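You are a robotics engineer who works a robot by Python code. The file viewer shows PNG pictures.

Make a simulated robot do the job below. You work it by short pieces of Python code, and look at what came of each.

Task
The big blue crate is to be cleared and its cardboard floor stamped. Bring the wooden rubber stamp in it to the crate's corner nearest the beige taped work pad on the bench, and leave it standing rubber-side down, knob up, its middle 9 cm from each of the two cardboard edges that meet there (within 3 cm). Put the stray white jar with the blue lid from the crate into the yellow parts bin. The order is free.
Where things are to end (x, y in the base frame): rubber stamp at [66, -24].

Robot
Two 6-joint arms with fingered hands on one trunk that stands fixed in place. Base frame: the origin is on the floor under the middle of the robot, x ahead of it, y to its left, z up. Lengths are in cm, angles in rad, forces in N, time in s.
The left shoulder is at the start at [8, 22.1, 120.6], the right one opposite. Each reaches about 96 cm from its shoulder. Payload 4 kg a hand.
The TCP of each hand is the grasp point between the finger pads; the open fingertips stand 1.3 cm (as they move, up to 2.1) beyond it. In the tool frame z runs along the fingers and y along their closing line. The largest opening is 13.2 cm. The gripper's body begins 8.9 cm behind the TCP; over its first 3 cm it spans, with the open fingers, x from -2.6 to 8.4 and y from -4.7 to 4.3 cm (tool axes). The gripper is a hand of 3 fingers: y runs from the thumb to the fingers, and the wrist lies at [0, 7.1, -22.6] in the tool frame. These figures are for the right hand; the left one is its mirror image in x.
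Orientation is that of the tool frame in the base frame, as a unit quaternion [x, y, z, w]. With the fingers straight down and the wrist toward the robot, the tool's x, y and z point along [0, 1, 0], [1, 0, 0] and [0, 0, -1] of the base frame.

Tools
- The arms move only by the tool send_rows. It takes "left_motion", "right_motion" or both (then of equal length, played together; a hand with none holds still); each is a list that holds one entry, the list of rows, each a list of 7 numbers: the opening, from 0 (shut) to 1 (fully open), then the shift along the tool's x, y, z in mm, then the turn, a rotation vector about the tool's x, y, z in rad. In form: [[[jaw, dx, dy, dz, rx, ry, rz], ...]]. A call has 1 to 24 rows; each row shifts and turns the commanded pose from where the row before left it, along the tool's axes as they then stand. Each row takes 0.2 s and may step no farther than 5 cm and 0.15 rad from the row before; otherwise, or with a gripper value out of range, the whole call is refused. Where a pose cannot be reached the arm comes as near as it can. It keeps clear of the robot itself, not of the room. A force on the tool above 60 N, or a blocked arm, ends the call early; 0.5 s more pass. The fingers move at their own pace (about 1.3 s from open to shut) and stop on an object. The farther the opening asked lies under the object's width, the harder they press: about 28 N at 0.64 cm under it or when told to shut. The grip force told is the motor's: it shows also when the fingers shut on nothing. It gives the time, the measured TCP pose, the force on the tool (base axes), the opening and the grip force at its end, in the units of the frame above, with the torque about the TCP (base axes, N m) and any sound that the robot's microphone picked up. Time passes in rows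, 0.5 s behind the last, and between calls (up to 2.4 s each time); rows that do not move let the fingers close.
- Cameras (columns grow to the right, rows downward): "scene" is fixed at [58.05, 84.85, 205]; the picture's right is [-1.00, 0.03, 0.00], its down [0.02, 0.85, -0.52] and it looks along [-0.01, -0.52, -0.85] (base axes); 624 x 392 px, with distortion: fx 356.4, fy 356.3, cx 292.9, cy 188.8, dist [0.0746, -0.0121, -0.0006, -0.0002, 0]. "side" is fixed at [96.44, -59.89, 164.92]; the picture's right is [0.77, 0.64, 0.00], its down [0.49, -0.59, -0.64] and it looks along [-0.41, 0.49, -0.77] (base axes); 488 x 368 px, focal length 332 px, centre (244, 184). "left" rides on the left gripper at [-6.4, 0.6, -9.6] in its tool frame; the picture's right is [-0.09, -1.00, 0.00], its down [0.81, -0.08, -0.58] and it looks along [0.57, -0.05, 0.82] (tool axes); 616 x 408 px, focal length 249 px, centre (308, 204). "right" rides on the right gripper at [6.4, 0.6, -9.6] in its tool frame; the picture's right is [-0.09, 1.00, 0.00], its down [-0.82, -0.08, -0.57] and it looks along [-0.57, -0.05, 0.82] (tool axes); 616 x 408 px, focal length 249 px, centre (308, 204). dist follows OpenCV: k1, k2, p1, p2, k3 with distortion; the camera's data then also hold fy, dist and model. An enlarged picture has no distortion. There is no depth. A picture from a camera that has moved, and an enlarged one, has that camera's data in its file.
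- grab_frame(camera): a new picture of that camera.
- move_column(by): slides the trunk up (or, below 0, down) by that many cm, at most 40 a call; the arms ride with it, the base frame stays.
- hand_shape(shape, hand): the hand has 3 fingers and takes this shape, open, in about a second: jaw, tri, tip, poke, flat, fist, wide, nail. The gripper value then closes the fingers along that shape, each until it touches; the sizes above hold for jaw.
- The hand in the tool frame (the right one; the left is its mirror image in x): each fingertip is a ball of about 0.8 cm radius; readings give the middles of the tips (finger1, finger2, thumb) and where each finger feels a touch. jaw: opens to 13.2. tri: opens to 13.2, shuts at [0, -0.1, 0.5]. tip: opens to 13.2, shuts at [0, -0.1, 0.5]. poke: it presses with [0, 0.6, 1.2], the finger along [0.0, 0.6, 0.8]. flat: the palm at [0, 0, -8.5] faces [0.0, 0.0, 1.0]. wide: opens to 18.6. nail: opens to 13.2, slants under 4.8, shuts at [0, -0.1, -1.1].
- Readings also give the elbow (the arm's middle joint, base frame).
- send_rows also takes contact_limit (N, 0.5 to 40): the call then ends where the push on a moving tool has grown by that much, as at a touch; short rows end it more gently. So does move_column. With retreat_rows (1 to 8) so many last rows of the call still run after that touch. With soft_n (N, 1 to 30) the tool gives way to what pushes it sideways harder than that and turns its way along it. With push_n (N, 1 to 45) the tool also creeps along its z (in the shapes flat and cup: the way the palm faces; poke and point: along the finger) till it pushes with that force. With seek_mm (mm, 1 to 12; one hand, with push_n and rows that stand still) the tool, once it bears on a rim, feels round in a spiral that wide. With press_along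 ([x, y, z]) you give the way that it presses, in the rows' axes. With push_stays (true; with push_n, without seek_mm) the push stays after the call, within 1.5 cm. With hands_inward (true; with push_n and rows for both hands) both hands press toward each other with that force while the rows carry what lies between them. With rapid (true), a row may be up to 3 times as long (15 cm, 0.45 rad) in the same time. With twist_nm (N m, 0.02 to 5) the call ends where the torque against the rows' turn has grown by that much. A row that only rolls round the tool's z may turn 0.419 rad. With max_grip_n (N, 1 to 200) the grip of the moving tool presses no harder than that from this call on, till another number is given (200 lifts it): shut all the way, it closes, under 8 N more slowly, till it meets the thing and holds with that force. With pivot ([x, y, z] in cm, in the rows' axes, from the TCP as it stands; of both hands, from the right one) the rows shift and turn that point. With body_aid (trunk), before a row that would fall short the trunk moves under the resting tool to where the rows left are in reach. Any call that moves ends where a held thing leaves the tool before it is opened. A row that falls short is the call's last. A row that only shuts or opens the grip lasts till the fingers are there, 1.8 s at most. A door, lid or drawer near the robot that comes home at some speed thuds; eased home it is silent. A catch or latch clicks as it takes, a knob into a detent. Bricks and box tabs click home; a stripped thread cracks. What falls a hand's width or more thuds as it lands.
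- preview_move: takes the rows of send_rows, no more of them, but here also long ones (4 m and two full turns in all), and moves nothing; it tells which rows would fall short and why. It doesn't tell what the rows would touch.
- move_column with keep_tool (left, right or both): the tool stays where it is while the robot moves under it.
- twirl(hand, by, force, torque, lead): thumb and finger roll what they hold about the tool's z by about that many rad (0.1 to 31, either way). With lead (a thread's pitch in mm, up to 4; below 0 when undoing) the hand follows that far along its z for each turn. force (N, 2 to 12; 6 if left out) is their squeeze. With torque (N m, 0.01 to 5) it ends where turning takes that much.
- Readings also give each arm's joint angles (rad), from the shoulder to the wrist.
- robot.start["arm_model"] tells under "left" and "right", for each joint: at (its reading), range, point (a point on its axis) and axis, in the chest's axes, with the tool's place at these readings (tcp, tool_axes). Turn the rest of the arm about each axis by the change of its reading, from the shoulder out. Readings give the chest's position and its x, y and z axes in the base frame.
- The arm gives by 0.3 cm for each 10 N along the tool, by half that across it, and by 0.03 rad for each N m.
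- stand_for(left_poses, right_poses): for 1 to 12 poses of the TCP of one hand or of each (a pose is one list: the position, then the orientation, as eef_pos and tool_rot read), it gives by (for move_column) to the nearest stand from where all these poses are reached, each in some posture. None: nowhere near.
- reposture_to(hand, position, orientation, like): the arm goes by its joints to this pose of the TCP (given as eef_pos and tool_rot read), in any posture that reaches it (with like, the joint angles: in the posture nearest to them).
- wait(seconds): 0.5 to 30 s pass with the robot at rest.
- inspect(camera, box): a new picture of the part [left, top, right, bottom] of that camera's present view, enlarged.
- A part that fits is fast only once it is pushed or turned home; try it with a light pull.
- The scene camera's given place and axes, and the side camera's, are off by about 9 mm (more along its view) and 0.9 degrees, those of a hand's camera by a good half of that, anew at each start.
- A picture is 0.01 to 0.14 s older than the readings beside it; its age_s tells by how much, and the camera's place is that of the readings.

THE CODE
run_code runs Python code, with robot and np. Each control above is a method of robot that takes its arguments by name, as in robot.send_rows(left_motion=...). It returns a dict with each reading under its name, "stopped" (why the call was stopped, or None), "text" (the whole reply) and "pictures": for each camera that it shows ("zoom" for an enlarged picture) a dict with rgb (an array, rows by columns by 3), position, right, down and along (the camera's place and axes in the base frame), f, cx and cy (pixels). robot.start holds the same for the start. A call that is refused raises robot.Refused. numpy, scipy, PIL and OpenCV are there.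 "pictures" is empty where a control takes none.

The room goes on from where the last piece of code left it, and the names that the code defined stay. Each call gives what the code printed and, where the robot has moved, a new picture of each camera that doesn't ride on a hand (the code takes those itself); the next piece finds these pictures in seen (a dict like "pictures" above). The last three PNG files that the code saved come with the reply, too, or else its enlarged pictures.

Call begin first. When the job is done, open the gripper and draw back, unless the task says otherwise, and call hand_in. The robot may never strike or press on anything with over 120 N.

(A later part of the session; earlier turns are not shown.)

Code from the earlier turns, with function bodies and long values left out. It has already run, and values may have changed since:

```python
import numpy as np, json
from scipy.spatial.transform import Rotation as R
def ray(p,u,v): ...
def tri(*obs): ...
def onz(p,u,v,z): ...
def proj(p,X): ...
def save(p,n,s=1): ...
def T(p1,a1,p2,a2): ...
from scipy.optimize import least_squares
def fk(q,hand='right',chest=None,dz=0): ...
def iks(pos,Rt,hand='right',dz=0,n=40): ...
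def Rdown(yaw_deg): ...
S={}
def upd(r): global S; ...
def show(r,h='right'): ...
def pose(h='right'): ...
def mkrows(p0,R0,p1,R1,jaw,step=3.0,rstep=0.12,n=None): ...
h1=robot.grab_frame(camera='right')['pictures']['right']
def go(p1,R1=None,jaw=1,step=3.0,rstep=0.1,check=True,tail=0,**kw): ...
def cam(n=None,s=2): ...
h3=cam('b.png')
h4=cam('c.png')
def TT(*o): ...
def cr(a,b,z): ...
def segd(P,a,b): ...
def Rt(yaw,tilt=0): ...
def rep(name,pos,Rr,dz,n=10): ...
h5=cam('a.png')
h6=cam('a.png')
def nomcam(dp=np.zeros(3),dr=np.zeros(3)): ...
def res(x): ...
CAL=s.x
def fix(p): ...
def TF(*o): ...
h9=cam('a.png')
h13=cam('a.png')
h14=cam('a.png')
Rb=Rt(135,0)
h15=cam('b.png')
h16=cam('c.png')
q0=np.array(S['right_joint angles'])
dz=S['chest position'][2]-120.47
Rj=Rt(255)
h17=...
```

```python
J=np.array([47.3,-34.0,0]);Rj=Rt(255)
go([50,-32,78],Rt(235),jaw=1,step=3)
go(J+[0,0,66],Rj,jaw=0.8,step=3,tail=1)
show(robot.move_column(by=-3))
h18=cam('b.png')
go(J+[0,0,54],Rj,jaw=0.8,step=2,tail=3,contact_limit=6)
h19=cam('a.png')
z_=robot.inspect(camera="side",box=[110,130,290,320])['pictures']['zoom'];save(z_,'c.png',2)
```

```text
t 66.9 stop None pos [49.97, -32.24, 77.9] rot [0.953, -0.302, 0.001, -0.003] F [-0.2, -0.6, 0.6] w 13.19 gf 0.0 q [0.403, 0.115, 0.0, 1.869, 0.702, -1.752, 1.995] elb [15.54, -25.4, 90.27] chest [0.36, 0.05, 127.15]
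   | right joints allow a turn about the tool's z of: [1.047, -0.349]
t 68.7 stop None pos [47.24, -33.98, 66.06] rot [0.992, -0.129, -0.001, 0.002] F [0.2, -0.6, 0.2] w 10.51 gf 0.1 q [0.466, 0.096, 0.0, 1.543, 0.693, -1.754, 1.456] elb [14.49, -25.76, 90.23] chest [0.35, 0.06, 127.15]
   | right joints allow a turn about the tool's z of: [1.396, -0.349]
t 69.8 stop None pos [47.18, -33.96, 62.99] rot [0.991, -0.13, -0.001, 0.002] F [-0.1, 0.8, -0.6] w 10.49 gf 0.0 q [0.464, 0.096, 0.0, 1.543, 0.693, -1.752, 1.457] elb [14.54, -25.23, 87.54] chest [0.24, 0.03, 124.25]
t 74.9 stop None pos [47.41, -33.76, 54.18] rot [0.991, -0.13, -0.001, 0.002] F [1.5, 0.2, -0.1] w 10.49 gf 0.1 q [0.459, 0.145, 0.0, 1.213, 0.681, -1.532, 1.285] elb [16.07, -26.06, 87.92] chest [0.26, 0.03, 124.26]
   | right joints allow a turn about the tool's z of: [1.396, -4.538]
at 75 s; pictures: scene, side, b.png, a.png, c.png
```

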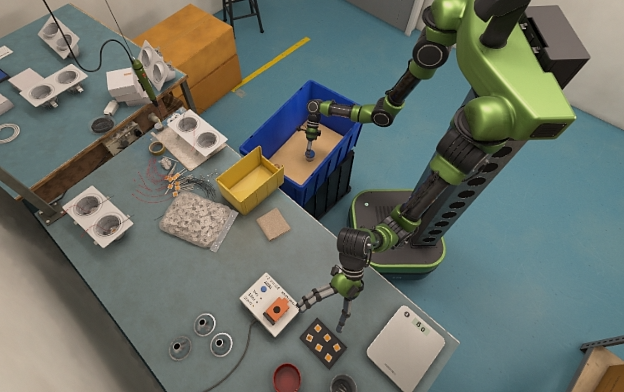

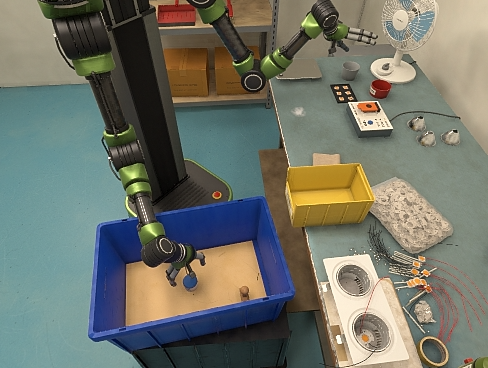

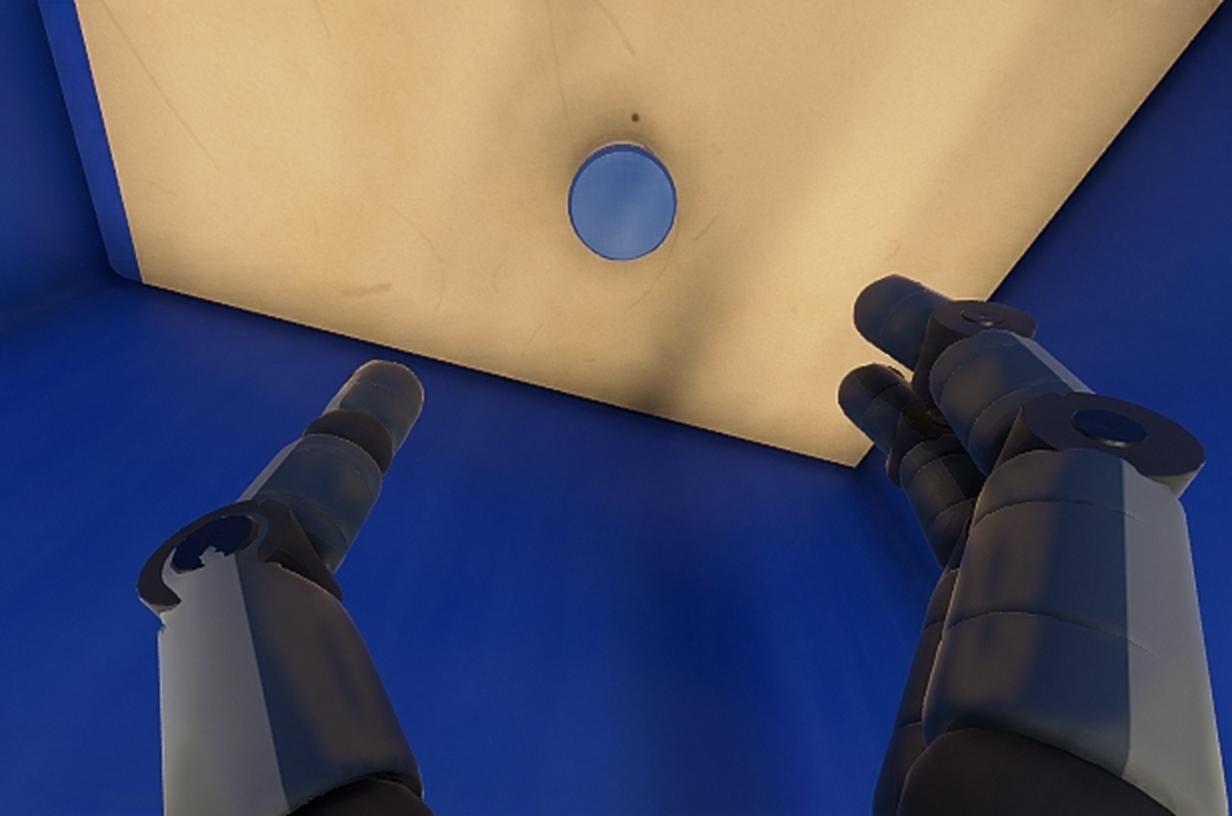

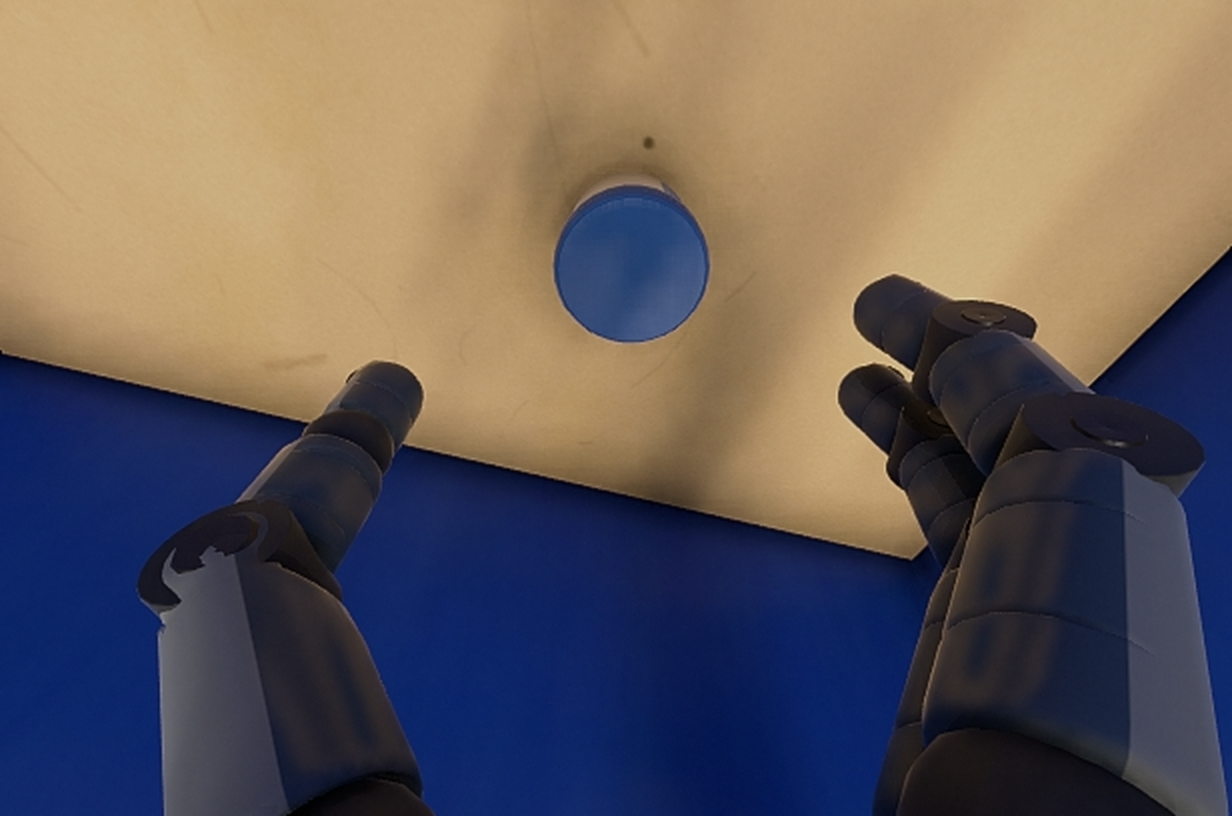

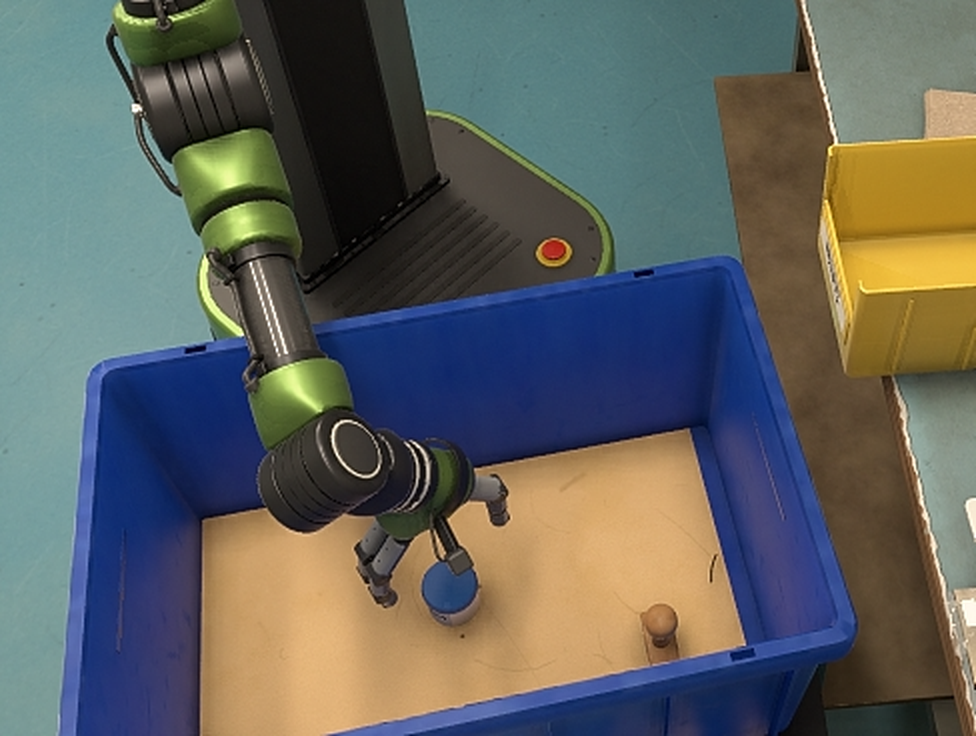

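```python
lid=TF((h1,610.5,112),(h3,529,97),(h4,634,136),(h17,683,145),(h18,622.5,205),(h19,632,270));print(lid)
print('raw',TT((h1,610.5,112),(h3,529,97),(h4,634,136),(h17,683,145),(h18,622.5,205),(h19,632,270)))
dot=TF((h4,582,142),(h5,500,98),(h6,451,109),(h9,437,131),(h17,672,100),(h18,635,117),(h19,648,143));print('dot',dot)
print('dia',154*((lid[0]-fix(h19)['position'])@h19['along'])/497.2)
print('stamp knob',TF((h13,633.5,405),(h14,585,276),(h15,485,4),(h17,455,69)))
print(onz(fix(h19),632/2,270/2,lid[0][2]),onz(fix(h18),622.5/2,205/2,lid[0][2]))
```

```text
(array([ 47.42, -34.06,  46.68]), [0.15, 0.05, 0.19, 0.19, 0.1, 0.09])
raw (array([ 47.23, -34.09,  45.94]), [0.36, 0.21, 0.44, 0.34, 0.32, 0.36])
dot (array([ 50.51, -35.97,  42.9 ]), [0.27, 0.07, 0.05, 0.11, 0.12, 0.08, 0.11])
dia 5.55580803778817
stamp knob (array([ 66.04, -23.92,  48.11]), [0.17, 0.08, 0.16, 0.27])
[ 47.44 -34.16  46.68] [ 47.48 -34.12  46.68]
at 75 s; pictures: none, as the robot has not moved
```

```python
J=np.array([47.45,-34.1,0])
go(J+[0,0,45.8],Rj,jaw=0.68,step=1.2,tail=3,contact_limit=5)
h20=cam('a.png')
z_=robot.inspect(camera="side",box=[150,240,230,300])['pictures']['zoom'];save(z_,'b.png',2)
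z_=robot.inspect(camera="scene",box=[275,115,355,175])['pictures']['zoom'];save(z_,'c.png',2)
```

```text
t 79.0 stop None pos [47.51, -34.04, 45.57] rot [0.991, -0.131, 0.001, -0.002] F [-0.5, 0.6, -0.5] w 8.95 gf 0.1 q [0.469, 0.316, 0.0, 0.688, 0.724, -1.267, 1.042] elb [21.63, -28.92, 89.76] chest [0.27, 0.02, 124.26]
   | right joints allow a turn about the tool's z of: [1.396, -0.524]
at 79 s; pictures: scene, side, a.png, b.png, c.png
```

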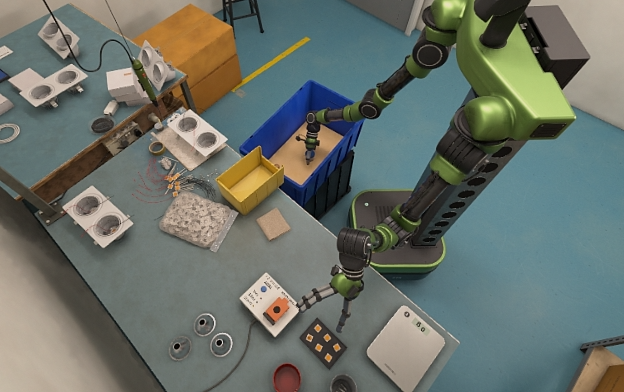

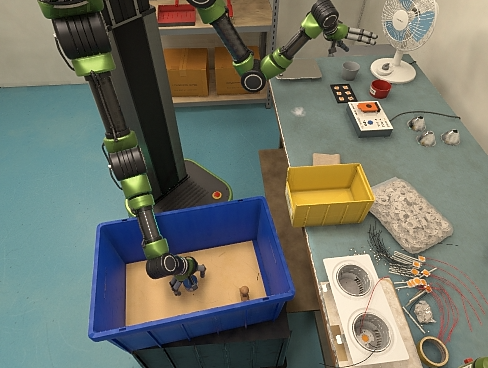

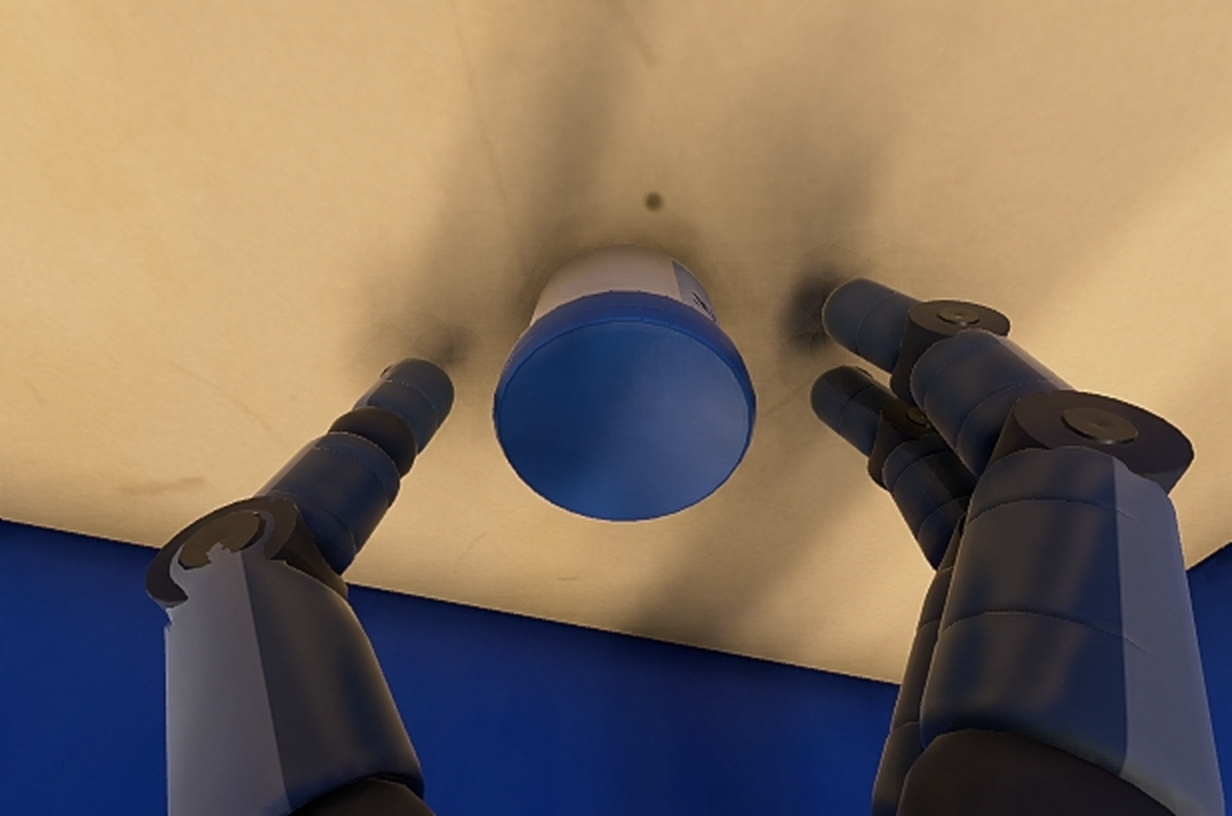

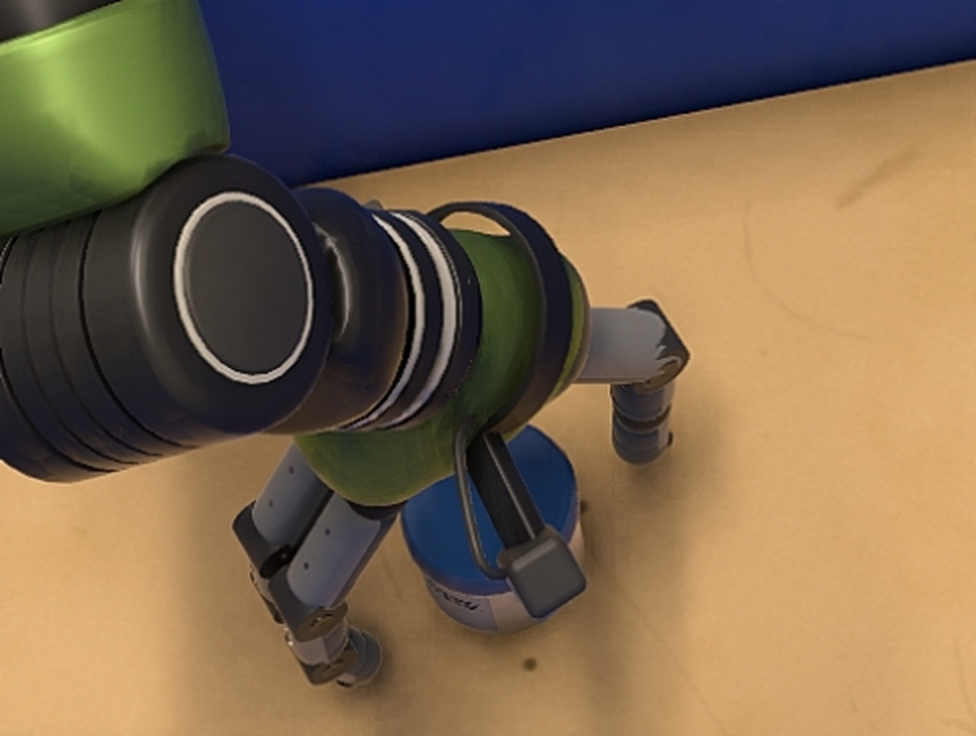

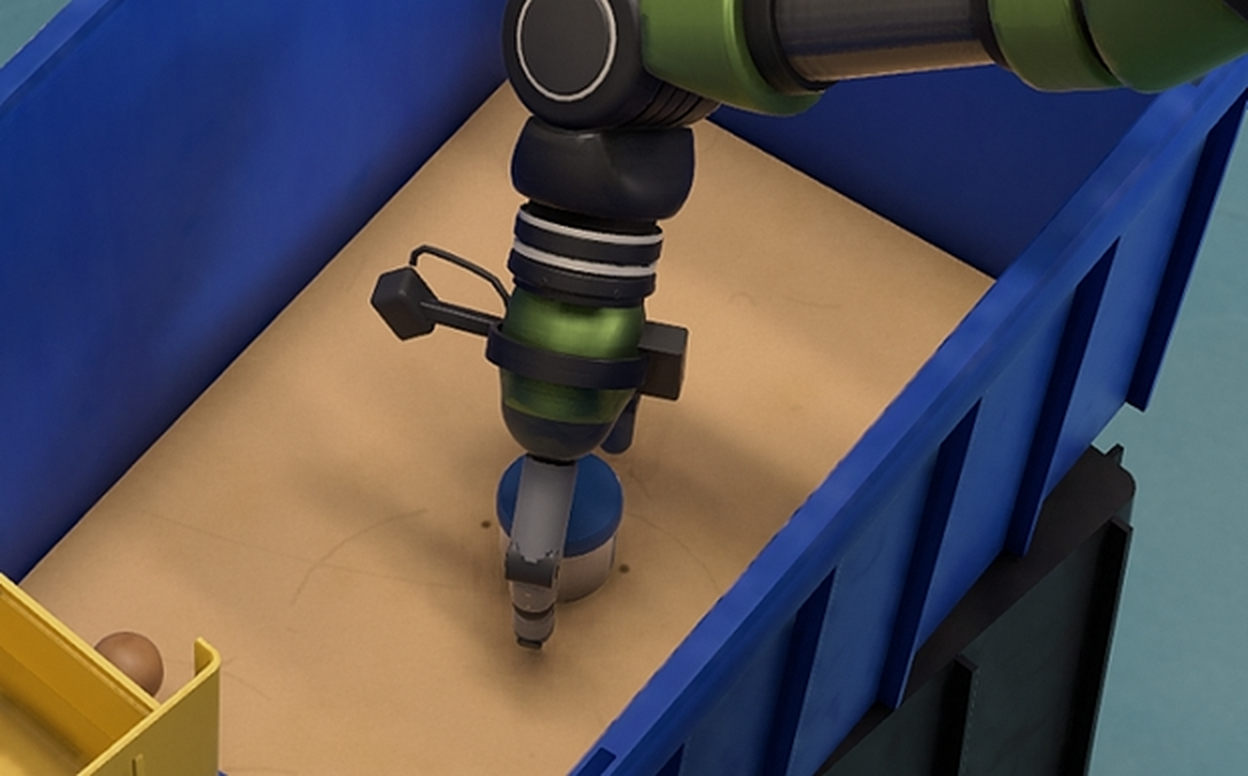

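```python
pts=np.array([(497,415),(753,415),(628,320),(625,521),(535,352),(720,357),(530,487),(722,484)])
c=nomcam(CAL[:3],CAL[3:])
for rad in (2.6,2.7,2.78):
    def res(x):
        out=[]
        for u,v in pts:
            o,d=ray(c,u/2-.25,v/2-.25);P=o+d*(x[2]-o[2])/d[2];out.append(np.hypot(P[0]-x[0],P[1]-x[1])-rad)
        return out
    s=least_squares(res,[0,0,-1.5]);print(rad,s.x,np.array(res(s.x)))
```

```text
2.6 [ 0.06 -0.17 -1.99] [ 0.04  0.04  0.01 -0.01 -0.01 -0.04 -0.02 -0.  ]
2.7 [-0.19 -0.18 -1.67] [ 0.04  0.04  0.01 -0.01 -0.01 -0.04 -0.02 -0.  ]
2.78 [-0.39 -0.2  -1.42] [ 0.04  0.04  0.01 -0.01 -0.02 -0.05 -0.02 -0.  ]
at 79 s; pictures: none, as the robot has not moved
```

```python
r=robot.send_rows(right_motion=[[[0.6,-1,-1,-2,0,0,0],[0.52,0,0,0,0,0,0],[0.46,0,0,0,0,0,0],[0.42,0,0,0,0,0,0],[0,0,0,0,0,0,0],[0,0,0,0,0,0,0],[0,0,0,0,0,0,0],[0,0,0,0,0,0,0]]],max_grip_n=14);show(r);print(r['right_fingertips'],r.get('right_touch'))
h21=cam('a.png')
PJ=pose()[0].copy()
if r['right_grip_width']>4:
    r=go(PJ+[0,0,4],Rj,jaw=0,step=0.8,tail=4);print(r['right_fingertips'],r.get('right_touch'),r.get('right_mean force'))
    h22=cam('b.png')
    z_=robot.inspect(camera="scene",box=[275,115,355,175])['pictures']['zoom'];save(z_,'c.png',2)
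```

```text
t 82.2 stop None pos [47.43, -34.06, 45.7] rot [0.991, -0.131, 0.001, -0.002] F [-0.3, 0.4, 0.0] w 4.11 gf 14.1 q [0.468, 0.304, 0.0, 0.714, 0.723, -1.276, 1.052] elb [21.27, -28.73, 89.69] chest [0.27, 0.02, 124.26]
   | right joints allow a turn about the tool's z of: [1.396, -0.524]
[[1.24, 2.86, 0.4], [-1.21, 2.58, 0.51], [-0.01, -3.07, 0.39]] [[0.94, 2.27, 0.45], [-0.91, 2.1, 0.48], [-0.01, -2.43, 0.44]]
t 84.1 stop None pos [47.35, -34.02, 49.87] rot [0.991, -0.131, 0.001, -0.002] F [0.5, -0.8, -0.8] w 4.12 gf 14.0 q [0.469, 0.204, 0.0, 1.0, 0.695, -1.419, 1.176] elb [18.16, -27.06, 88.29] chest [0.27, 0.01, 124.26]
   | right joints allow a turn about the tool's z of: [1.396, -4.538]
[[1.24, 2.86, 0.4], [-1.21, 2.58, 0.51], [-0.01, -3.07, 0.39]] [[0.91, 2.32, 0.51], [-0.86, 2.06, 0.45], [-0.01, -2.38, 0.4]] [0.21, -0.06, -1.19]
at 84 s; pictures: scene, side, a.png, b.png, c.png
```

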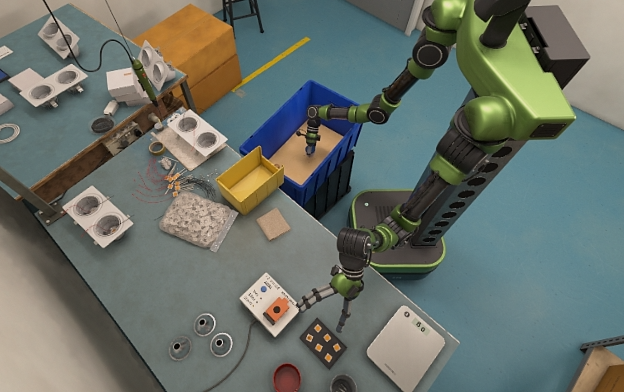

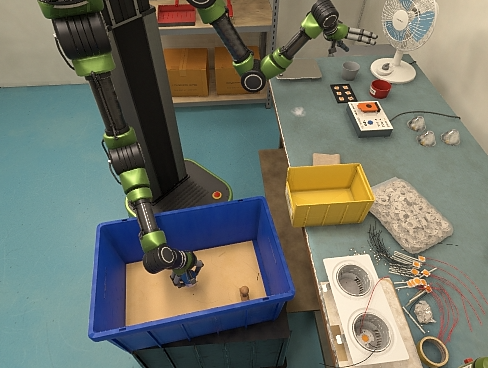

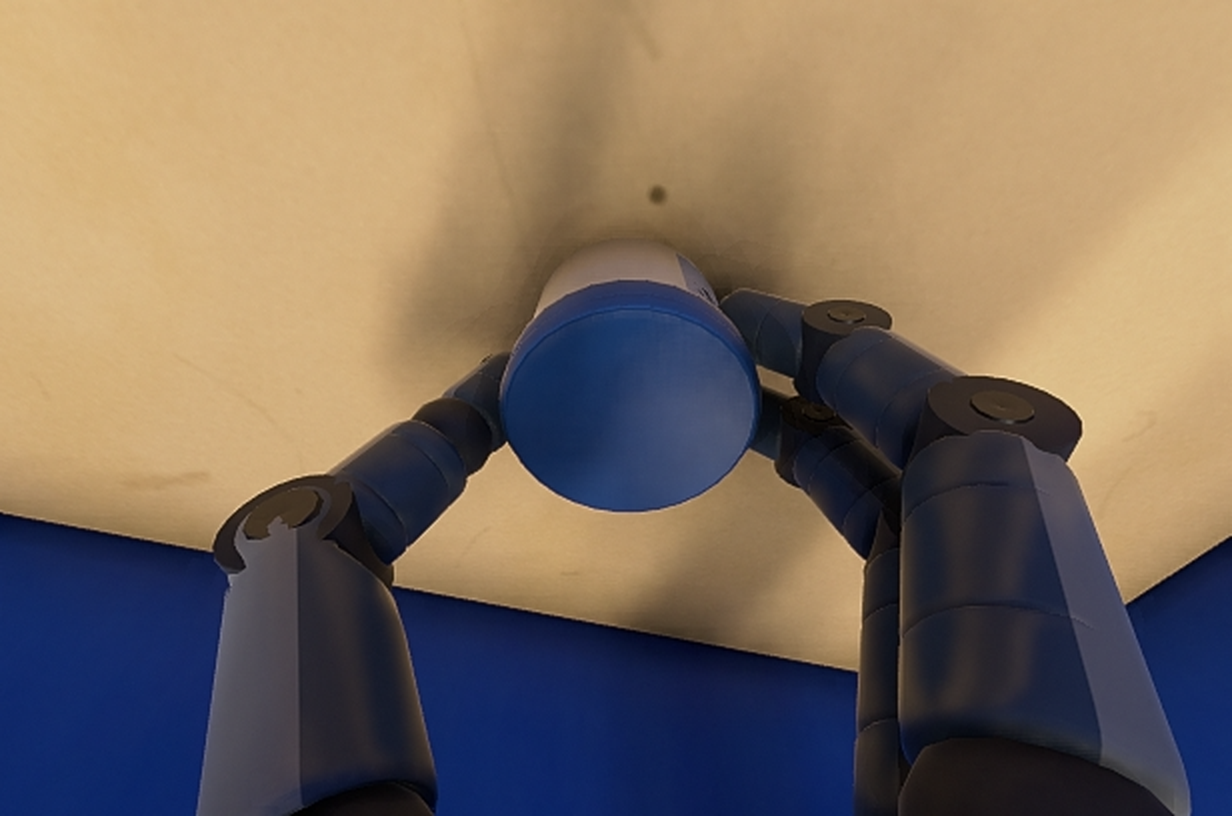

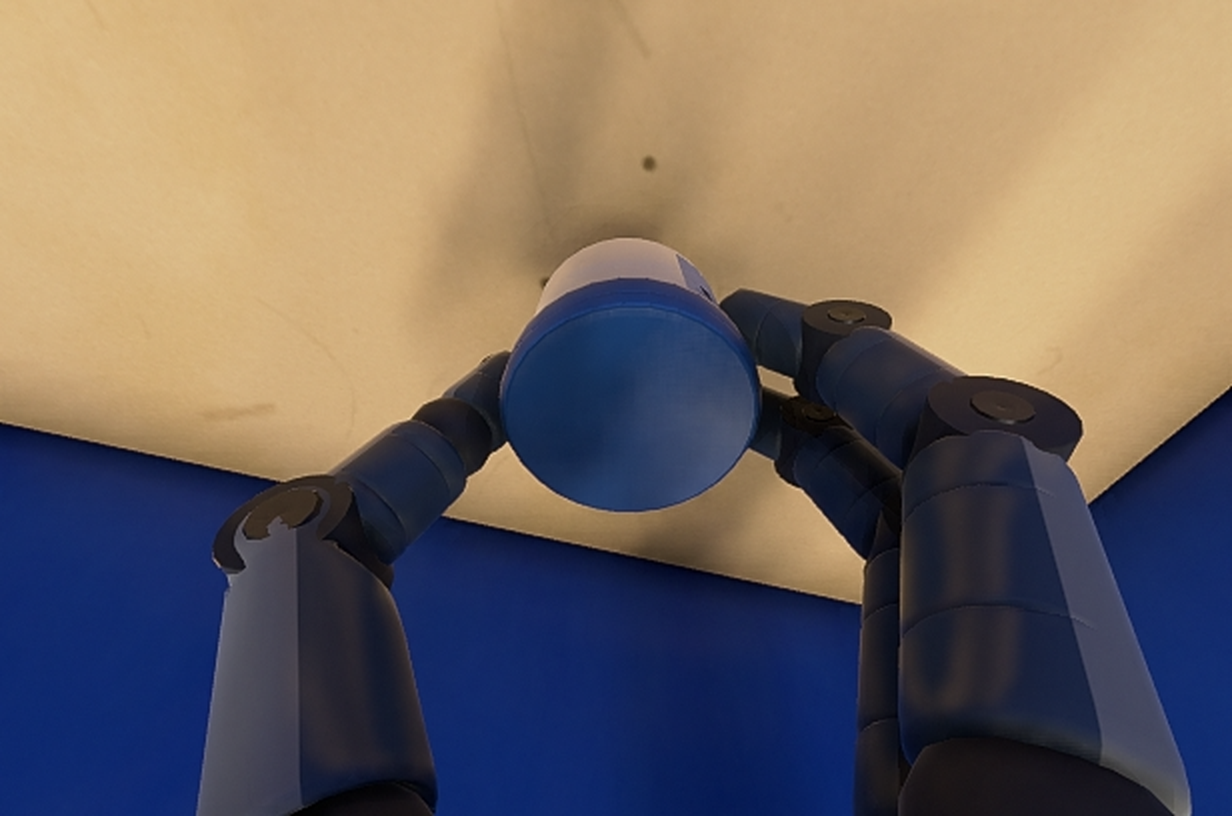

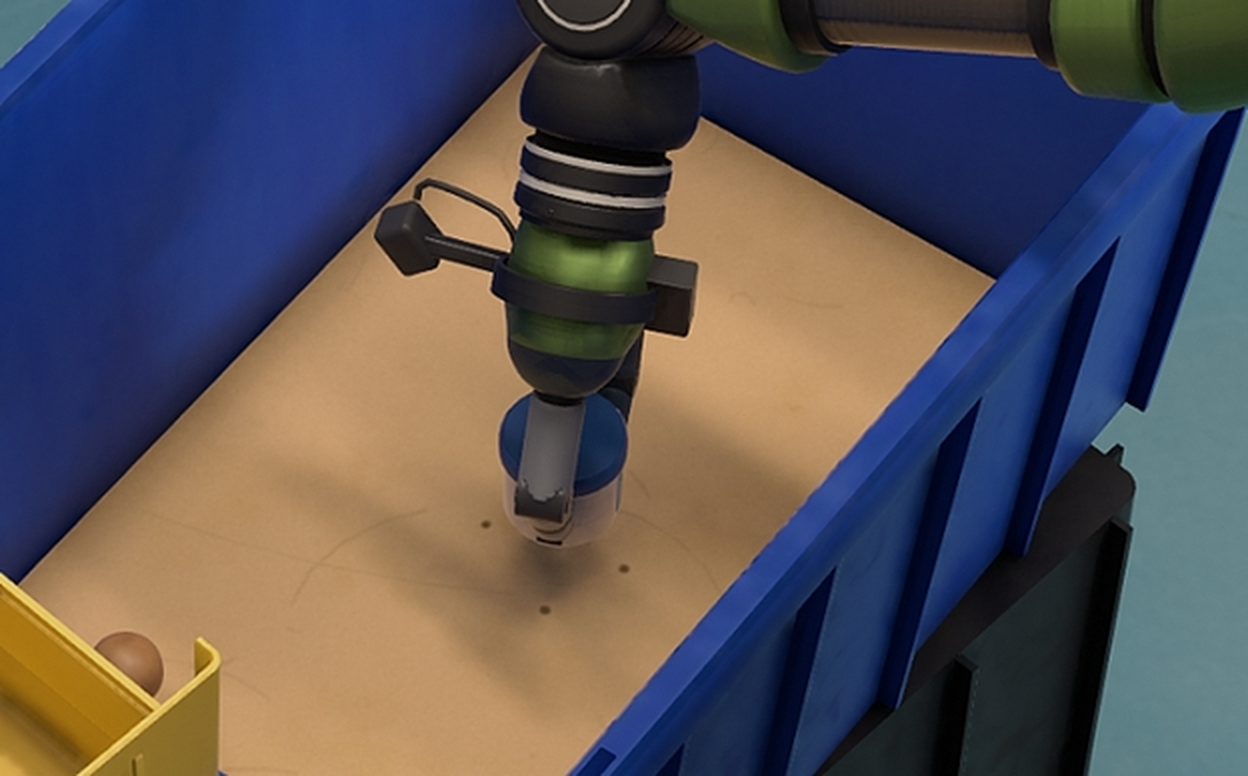

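```python
u_=np.array([.704,.710,0]);v_=np.array([-.710,.704,0]);Pb=np.array([74.31,5.86,0])+2.0*v_-0.5*u_;print(Pb)
Rp=Rt(225.3)
go(J+[0,0,66],Rj,jaw=0,step=2.5)
go([54,-29,82],Rt(235),jaw=0,step=2.5,rstep=.06)
go([63,-19,97],Rt(228),jaw=0,step=2.5)
go(Pb+[0,0,97],Rp,jaw=0,step=2.5,tail=3)
print(S['right_fingertips'],S.get('right_touch'))
h23=cam('a.png')
z_=robot.inspect(camera="side",box=[255,110,395,245])['pictures']['zoom'];save(z_,'b.png',2)
z_=robot.inspect(camera="scene",box=[190,105,310,225])['pictures']['zoom'];save(z_,'c.png',2)
```

```text
[72.54  6.91  0.  ]
t 86.0 stop None pos [47.68, -34.11, 65.96] rot [0.991, -0.131, 0.001, -0.002] F [0.2, 0.3, -0.9] w 4.12 gf 13.5 q [0.468, 0.106, 0.0, 1.613, 0.71, -1.815, 1.51] elb [14.89, -25.71, 87.53] chest [0.26, 0.02, 124.26]
   | right joints allow a turn about the tool's z of: [1.396, -0.349]
t 88.1 stop None pos [53.9, -28.9, 81.78] rot [0.954, -0.299, -0.003, 0.005] F [0.7, -0.3, -0.4] w 4.11 gf 13.8 q [0.291, 0.253, 0.0, 1.902, 0.677, -1.836, 2.18] elb [20.73, -25.68, 88.94] chest [0.34, 0.03, 124.28]
   | right joints allow a turn about the tool's z of: [0.873, -0.349]
t 90.9 stop None pos [62.99, -19.01, 97.06] rot [0.934, -0.358, 0.0, -0.002] F [0.2, 0.0, -1.1] w 4.11 gf 14.3 q [0.045, 0.627, 0.0, 1.817, 0.557, -1.895, 2.588] elb [32.87, -23.44, 95.68] chest [0.39, 0.06, 124.28]
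   | right joints allow a turn about the tool's z of: [0.524, -0.349]
t 94.0 stop None pos [72.76, 6.63, 97.16] rot [0.924, -0.383, 0.001, 0.001] F [-0.4, 0.3, -0.8] w 4.11 gf 14.4 q [-0.38, 0.946, 0.0, 1.168, 0.255, -1.459, 2.793] elb [38.53, -9.93, 105.2] chest [0.36, 0.04, 124.21]
   | right joints allow a turn about the tool's z of: [0.175, -1.222]
[[1.2, 2.73, 0.52], [-1.13, 2.51, 0.5], [-0.04, -3.09, 0.38]] [[0.85, 2.26, 0.53], [-0.91, 2.0, 0.52], [0.0, -2.35, 0.37]]
at 94 s; pictures: scene, side, a.png, b.png, c.png
```

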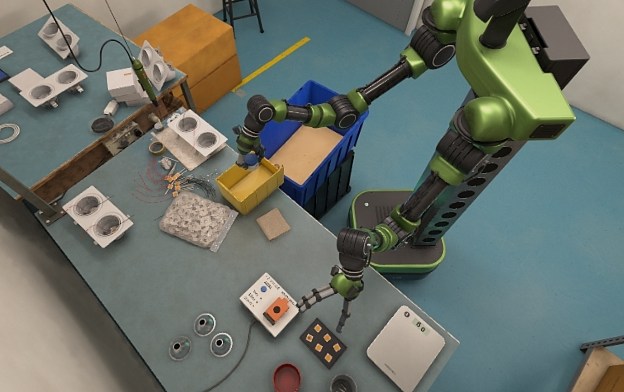

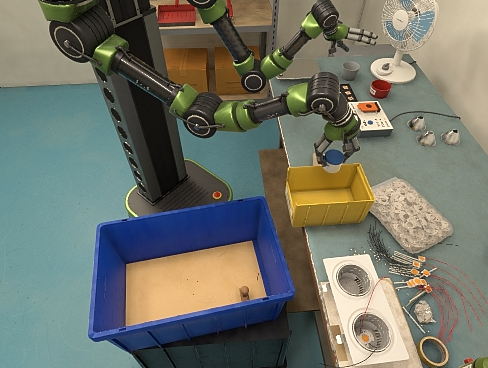

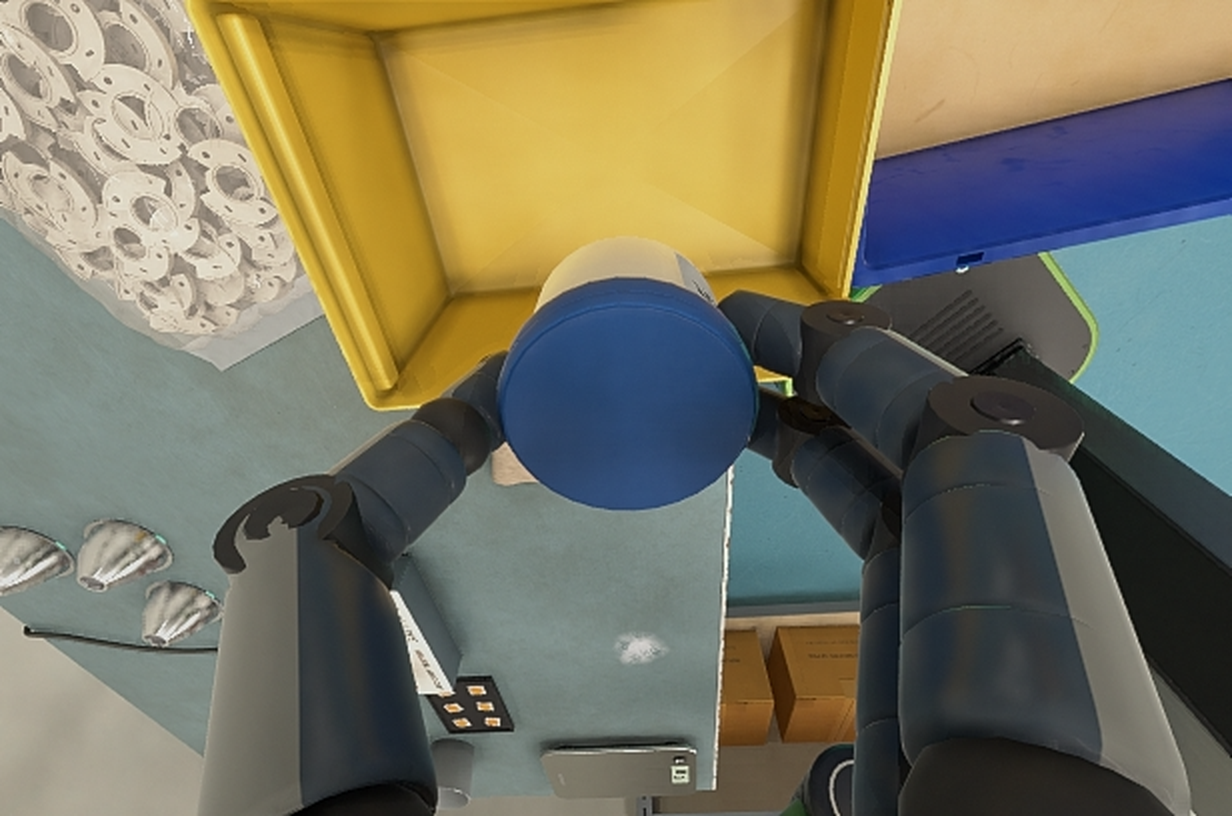

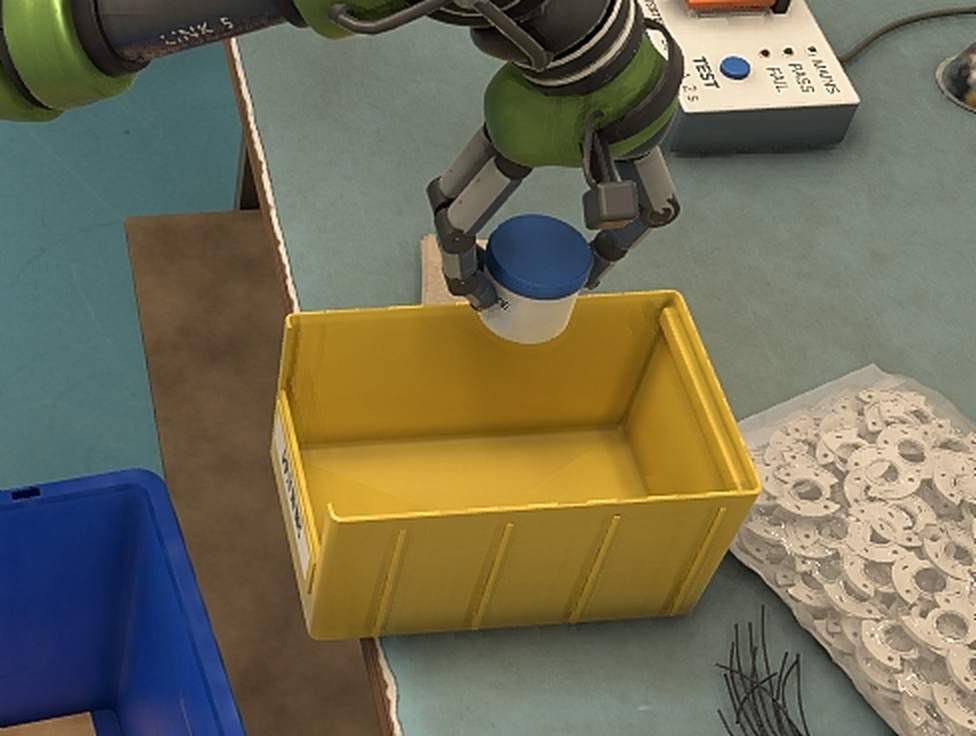

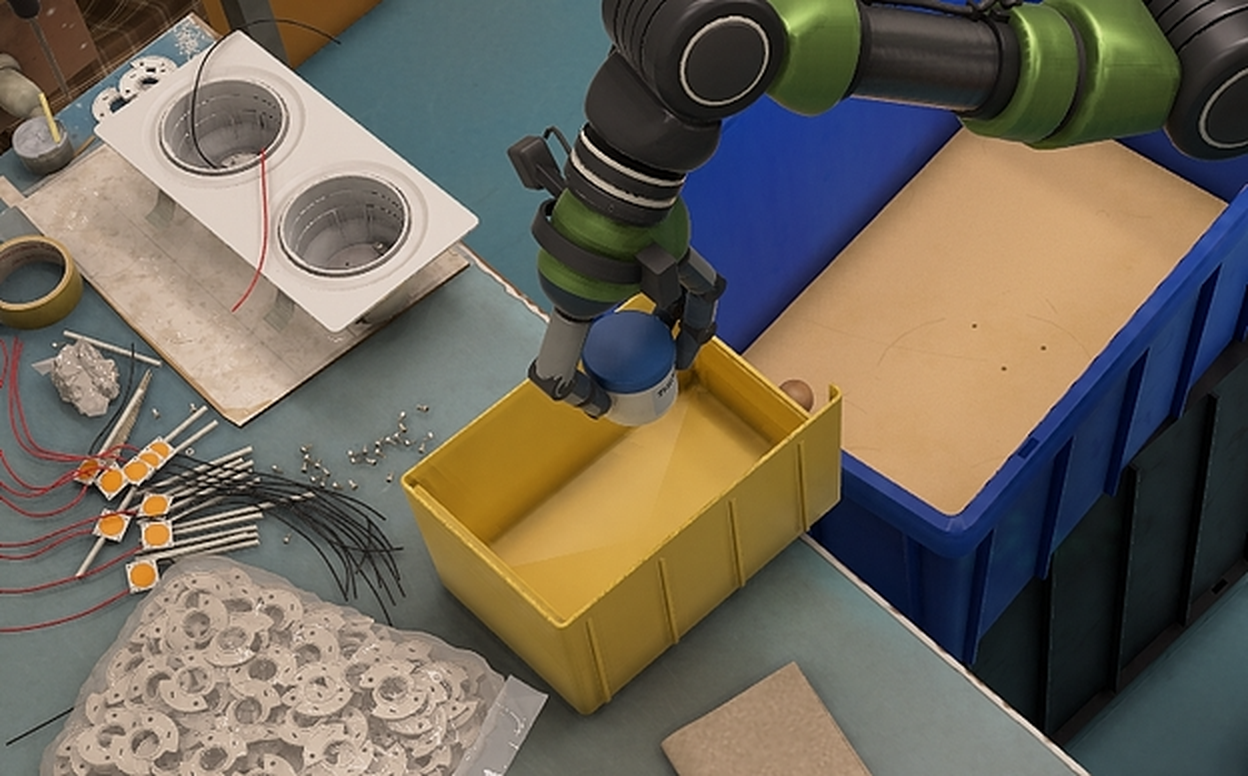

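```python
def inbin(P): d=np.array(P)-[74.31,5.86,0];return np.round([d@u_,d@v_,d[2]],2)
a1=TF((h15,791,563),(h16,818,539),(h23,370,410));print('top rear left',a1,inbin(a1[0]))
a2=TF((h15,606,464),(h16,603,430),(h23,375,36));print('floor rear right',a2,inbin(a2[0]))
a3=TF((h15,747,456),(h16,763,422),(h23,449,296));print('floor rear left',a3,inbin(a3[0]))
print('floor front left',inbin(onz(fix(h23),799/2,265/2,a3[0][2])))
print('ledge',inbin(onz(fix(h23),399/2,380/2,87.5)))
print('tcp',inbin(pose()[0]))
go(Pb+[0,0,84],Rp,jaw=0,step=1.5,tail=2,contact_limit=3)
print('tcp',inbin(pose()[0]))
h24=cam('a.png')
z_=robot.inspect(camera="side",box=[275,125,385,235])['pictures']['zoom'];save(z_,'b.png',2)
z_=robot.inspect(camera="scene",box=[200,125,300,220])['pictures']['zoom'];save(z_,'c.png',2)
```

```text
top rear left (array([77.33, 19.6 , 88.57]), [0.14, 0.07, 0.2]) [11.88  7.53 88.57]
floor rear right (array([86.73,  8.89, 76.66]), [0.04, 0.08, 0.1]) [10.89 -6.69 76.66]
floor rear left (array([77.37, 18.54, 76.84]), [0.06, 0.03, 0.09]) [11.16  6.75 76.84]
floor front left [-11.12   6.88  76.84]
ledge [10.46  6.5  87.5 ]
tcp [-0.54  1.64 97.16]
t 100.4 stop None pos [72.62, 7.06, 83.95] rot [0.926, -0.379, 0.0, 0.0] F [0.0, -0.6, -1.4] w 4.06 gf 14.0 q [-0.382, 0.815, 0.0, 1.025, 0.281, -1.194, 2.714] elb [35.81, -10.85, 101.31] chest [0.35, 0.06, 124.21]
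   | right joints allow a turn about the tool's z of: [0.175, -1.047]
tcp [-0.34  2.04 83.95]
at 100 s; pictures: scene, side, a.png, b.png, c.png
```

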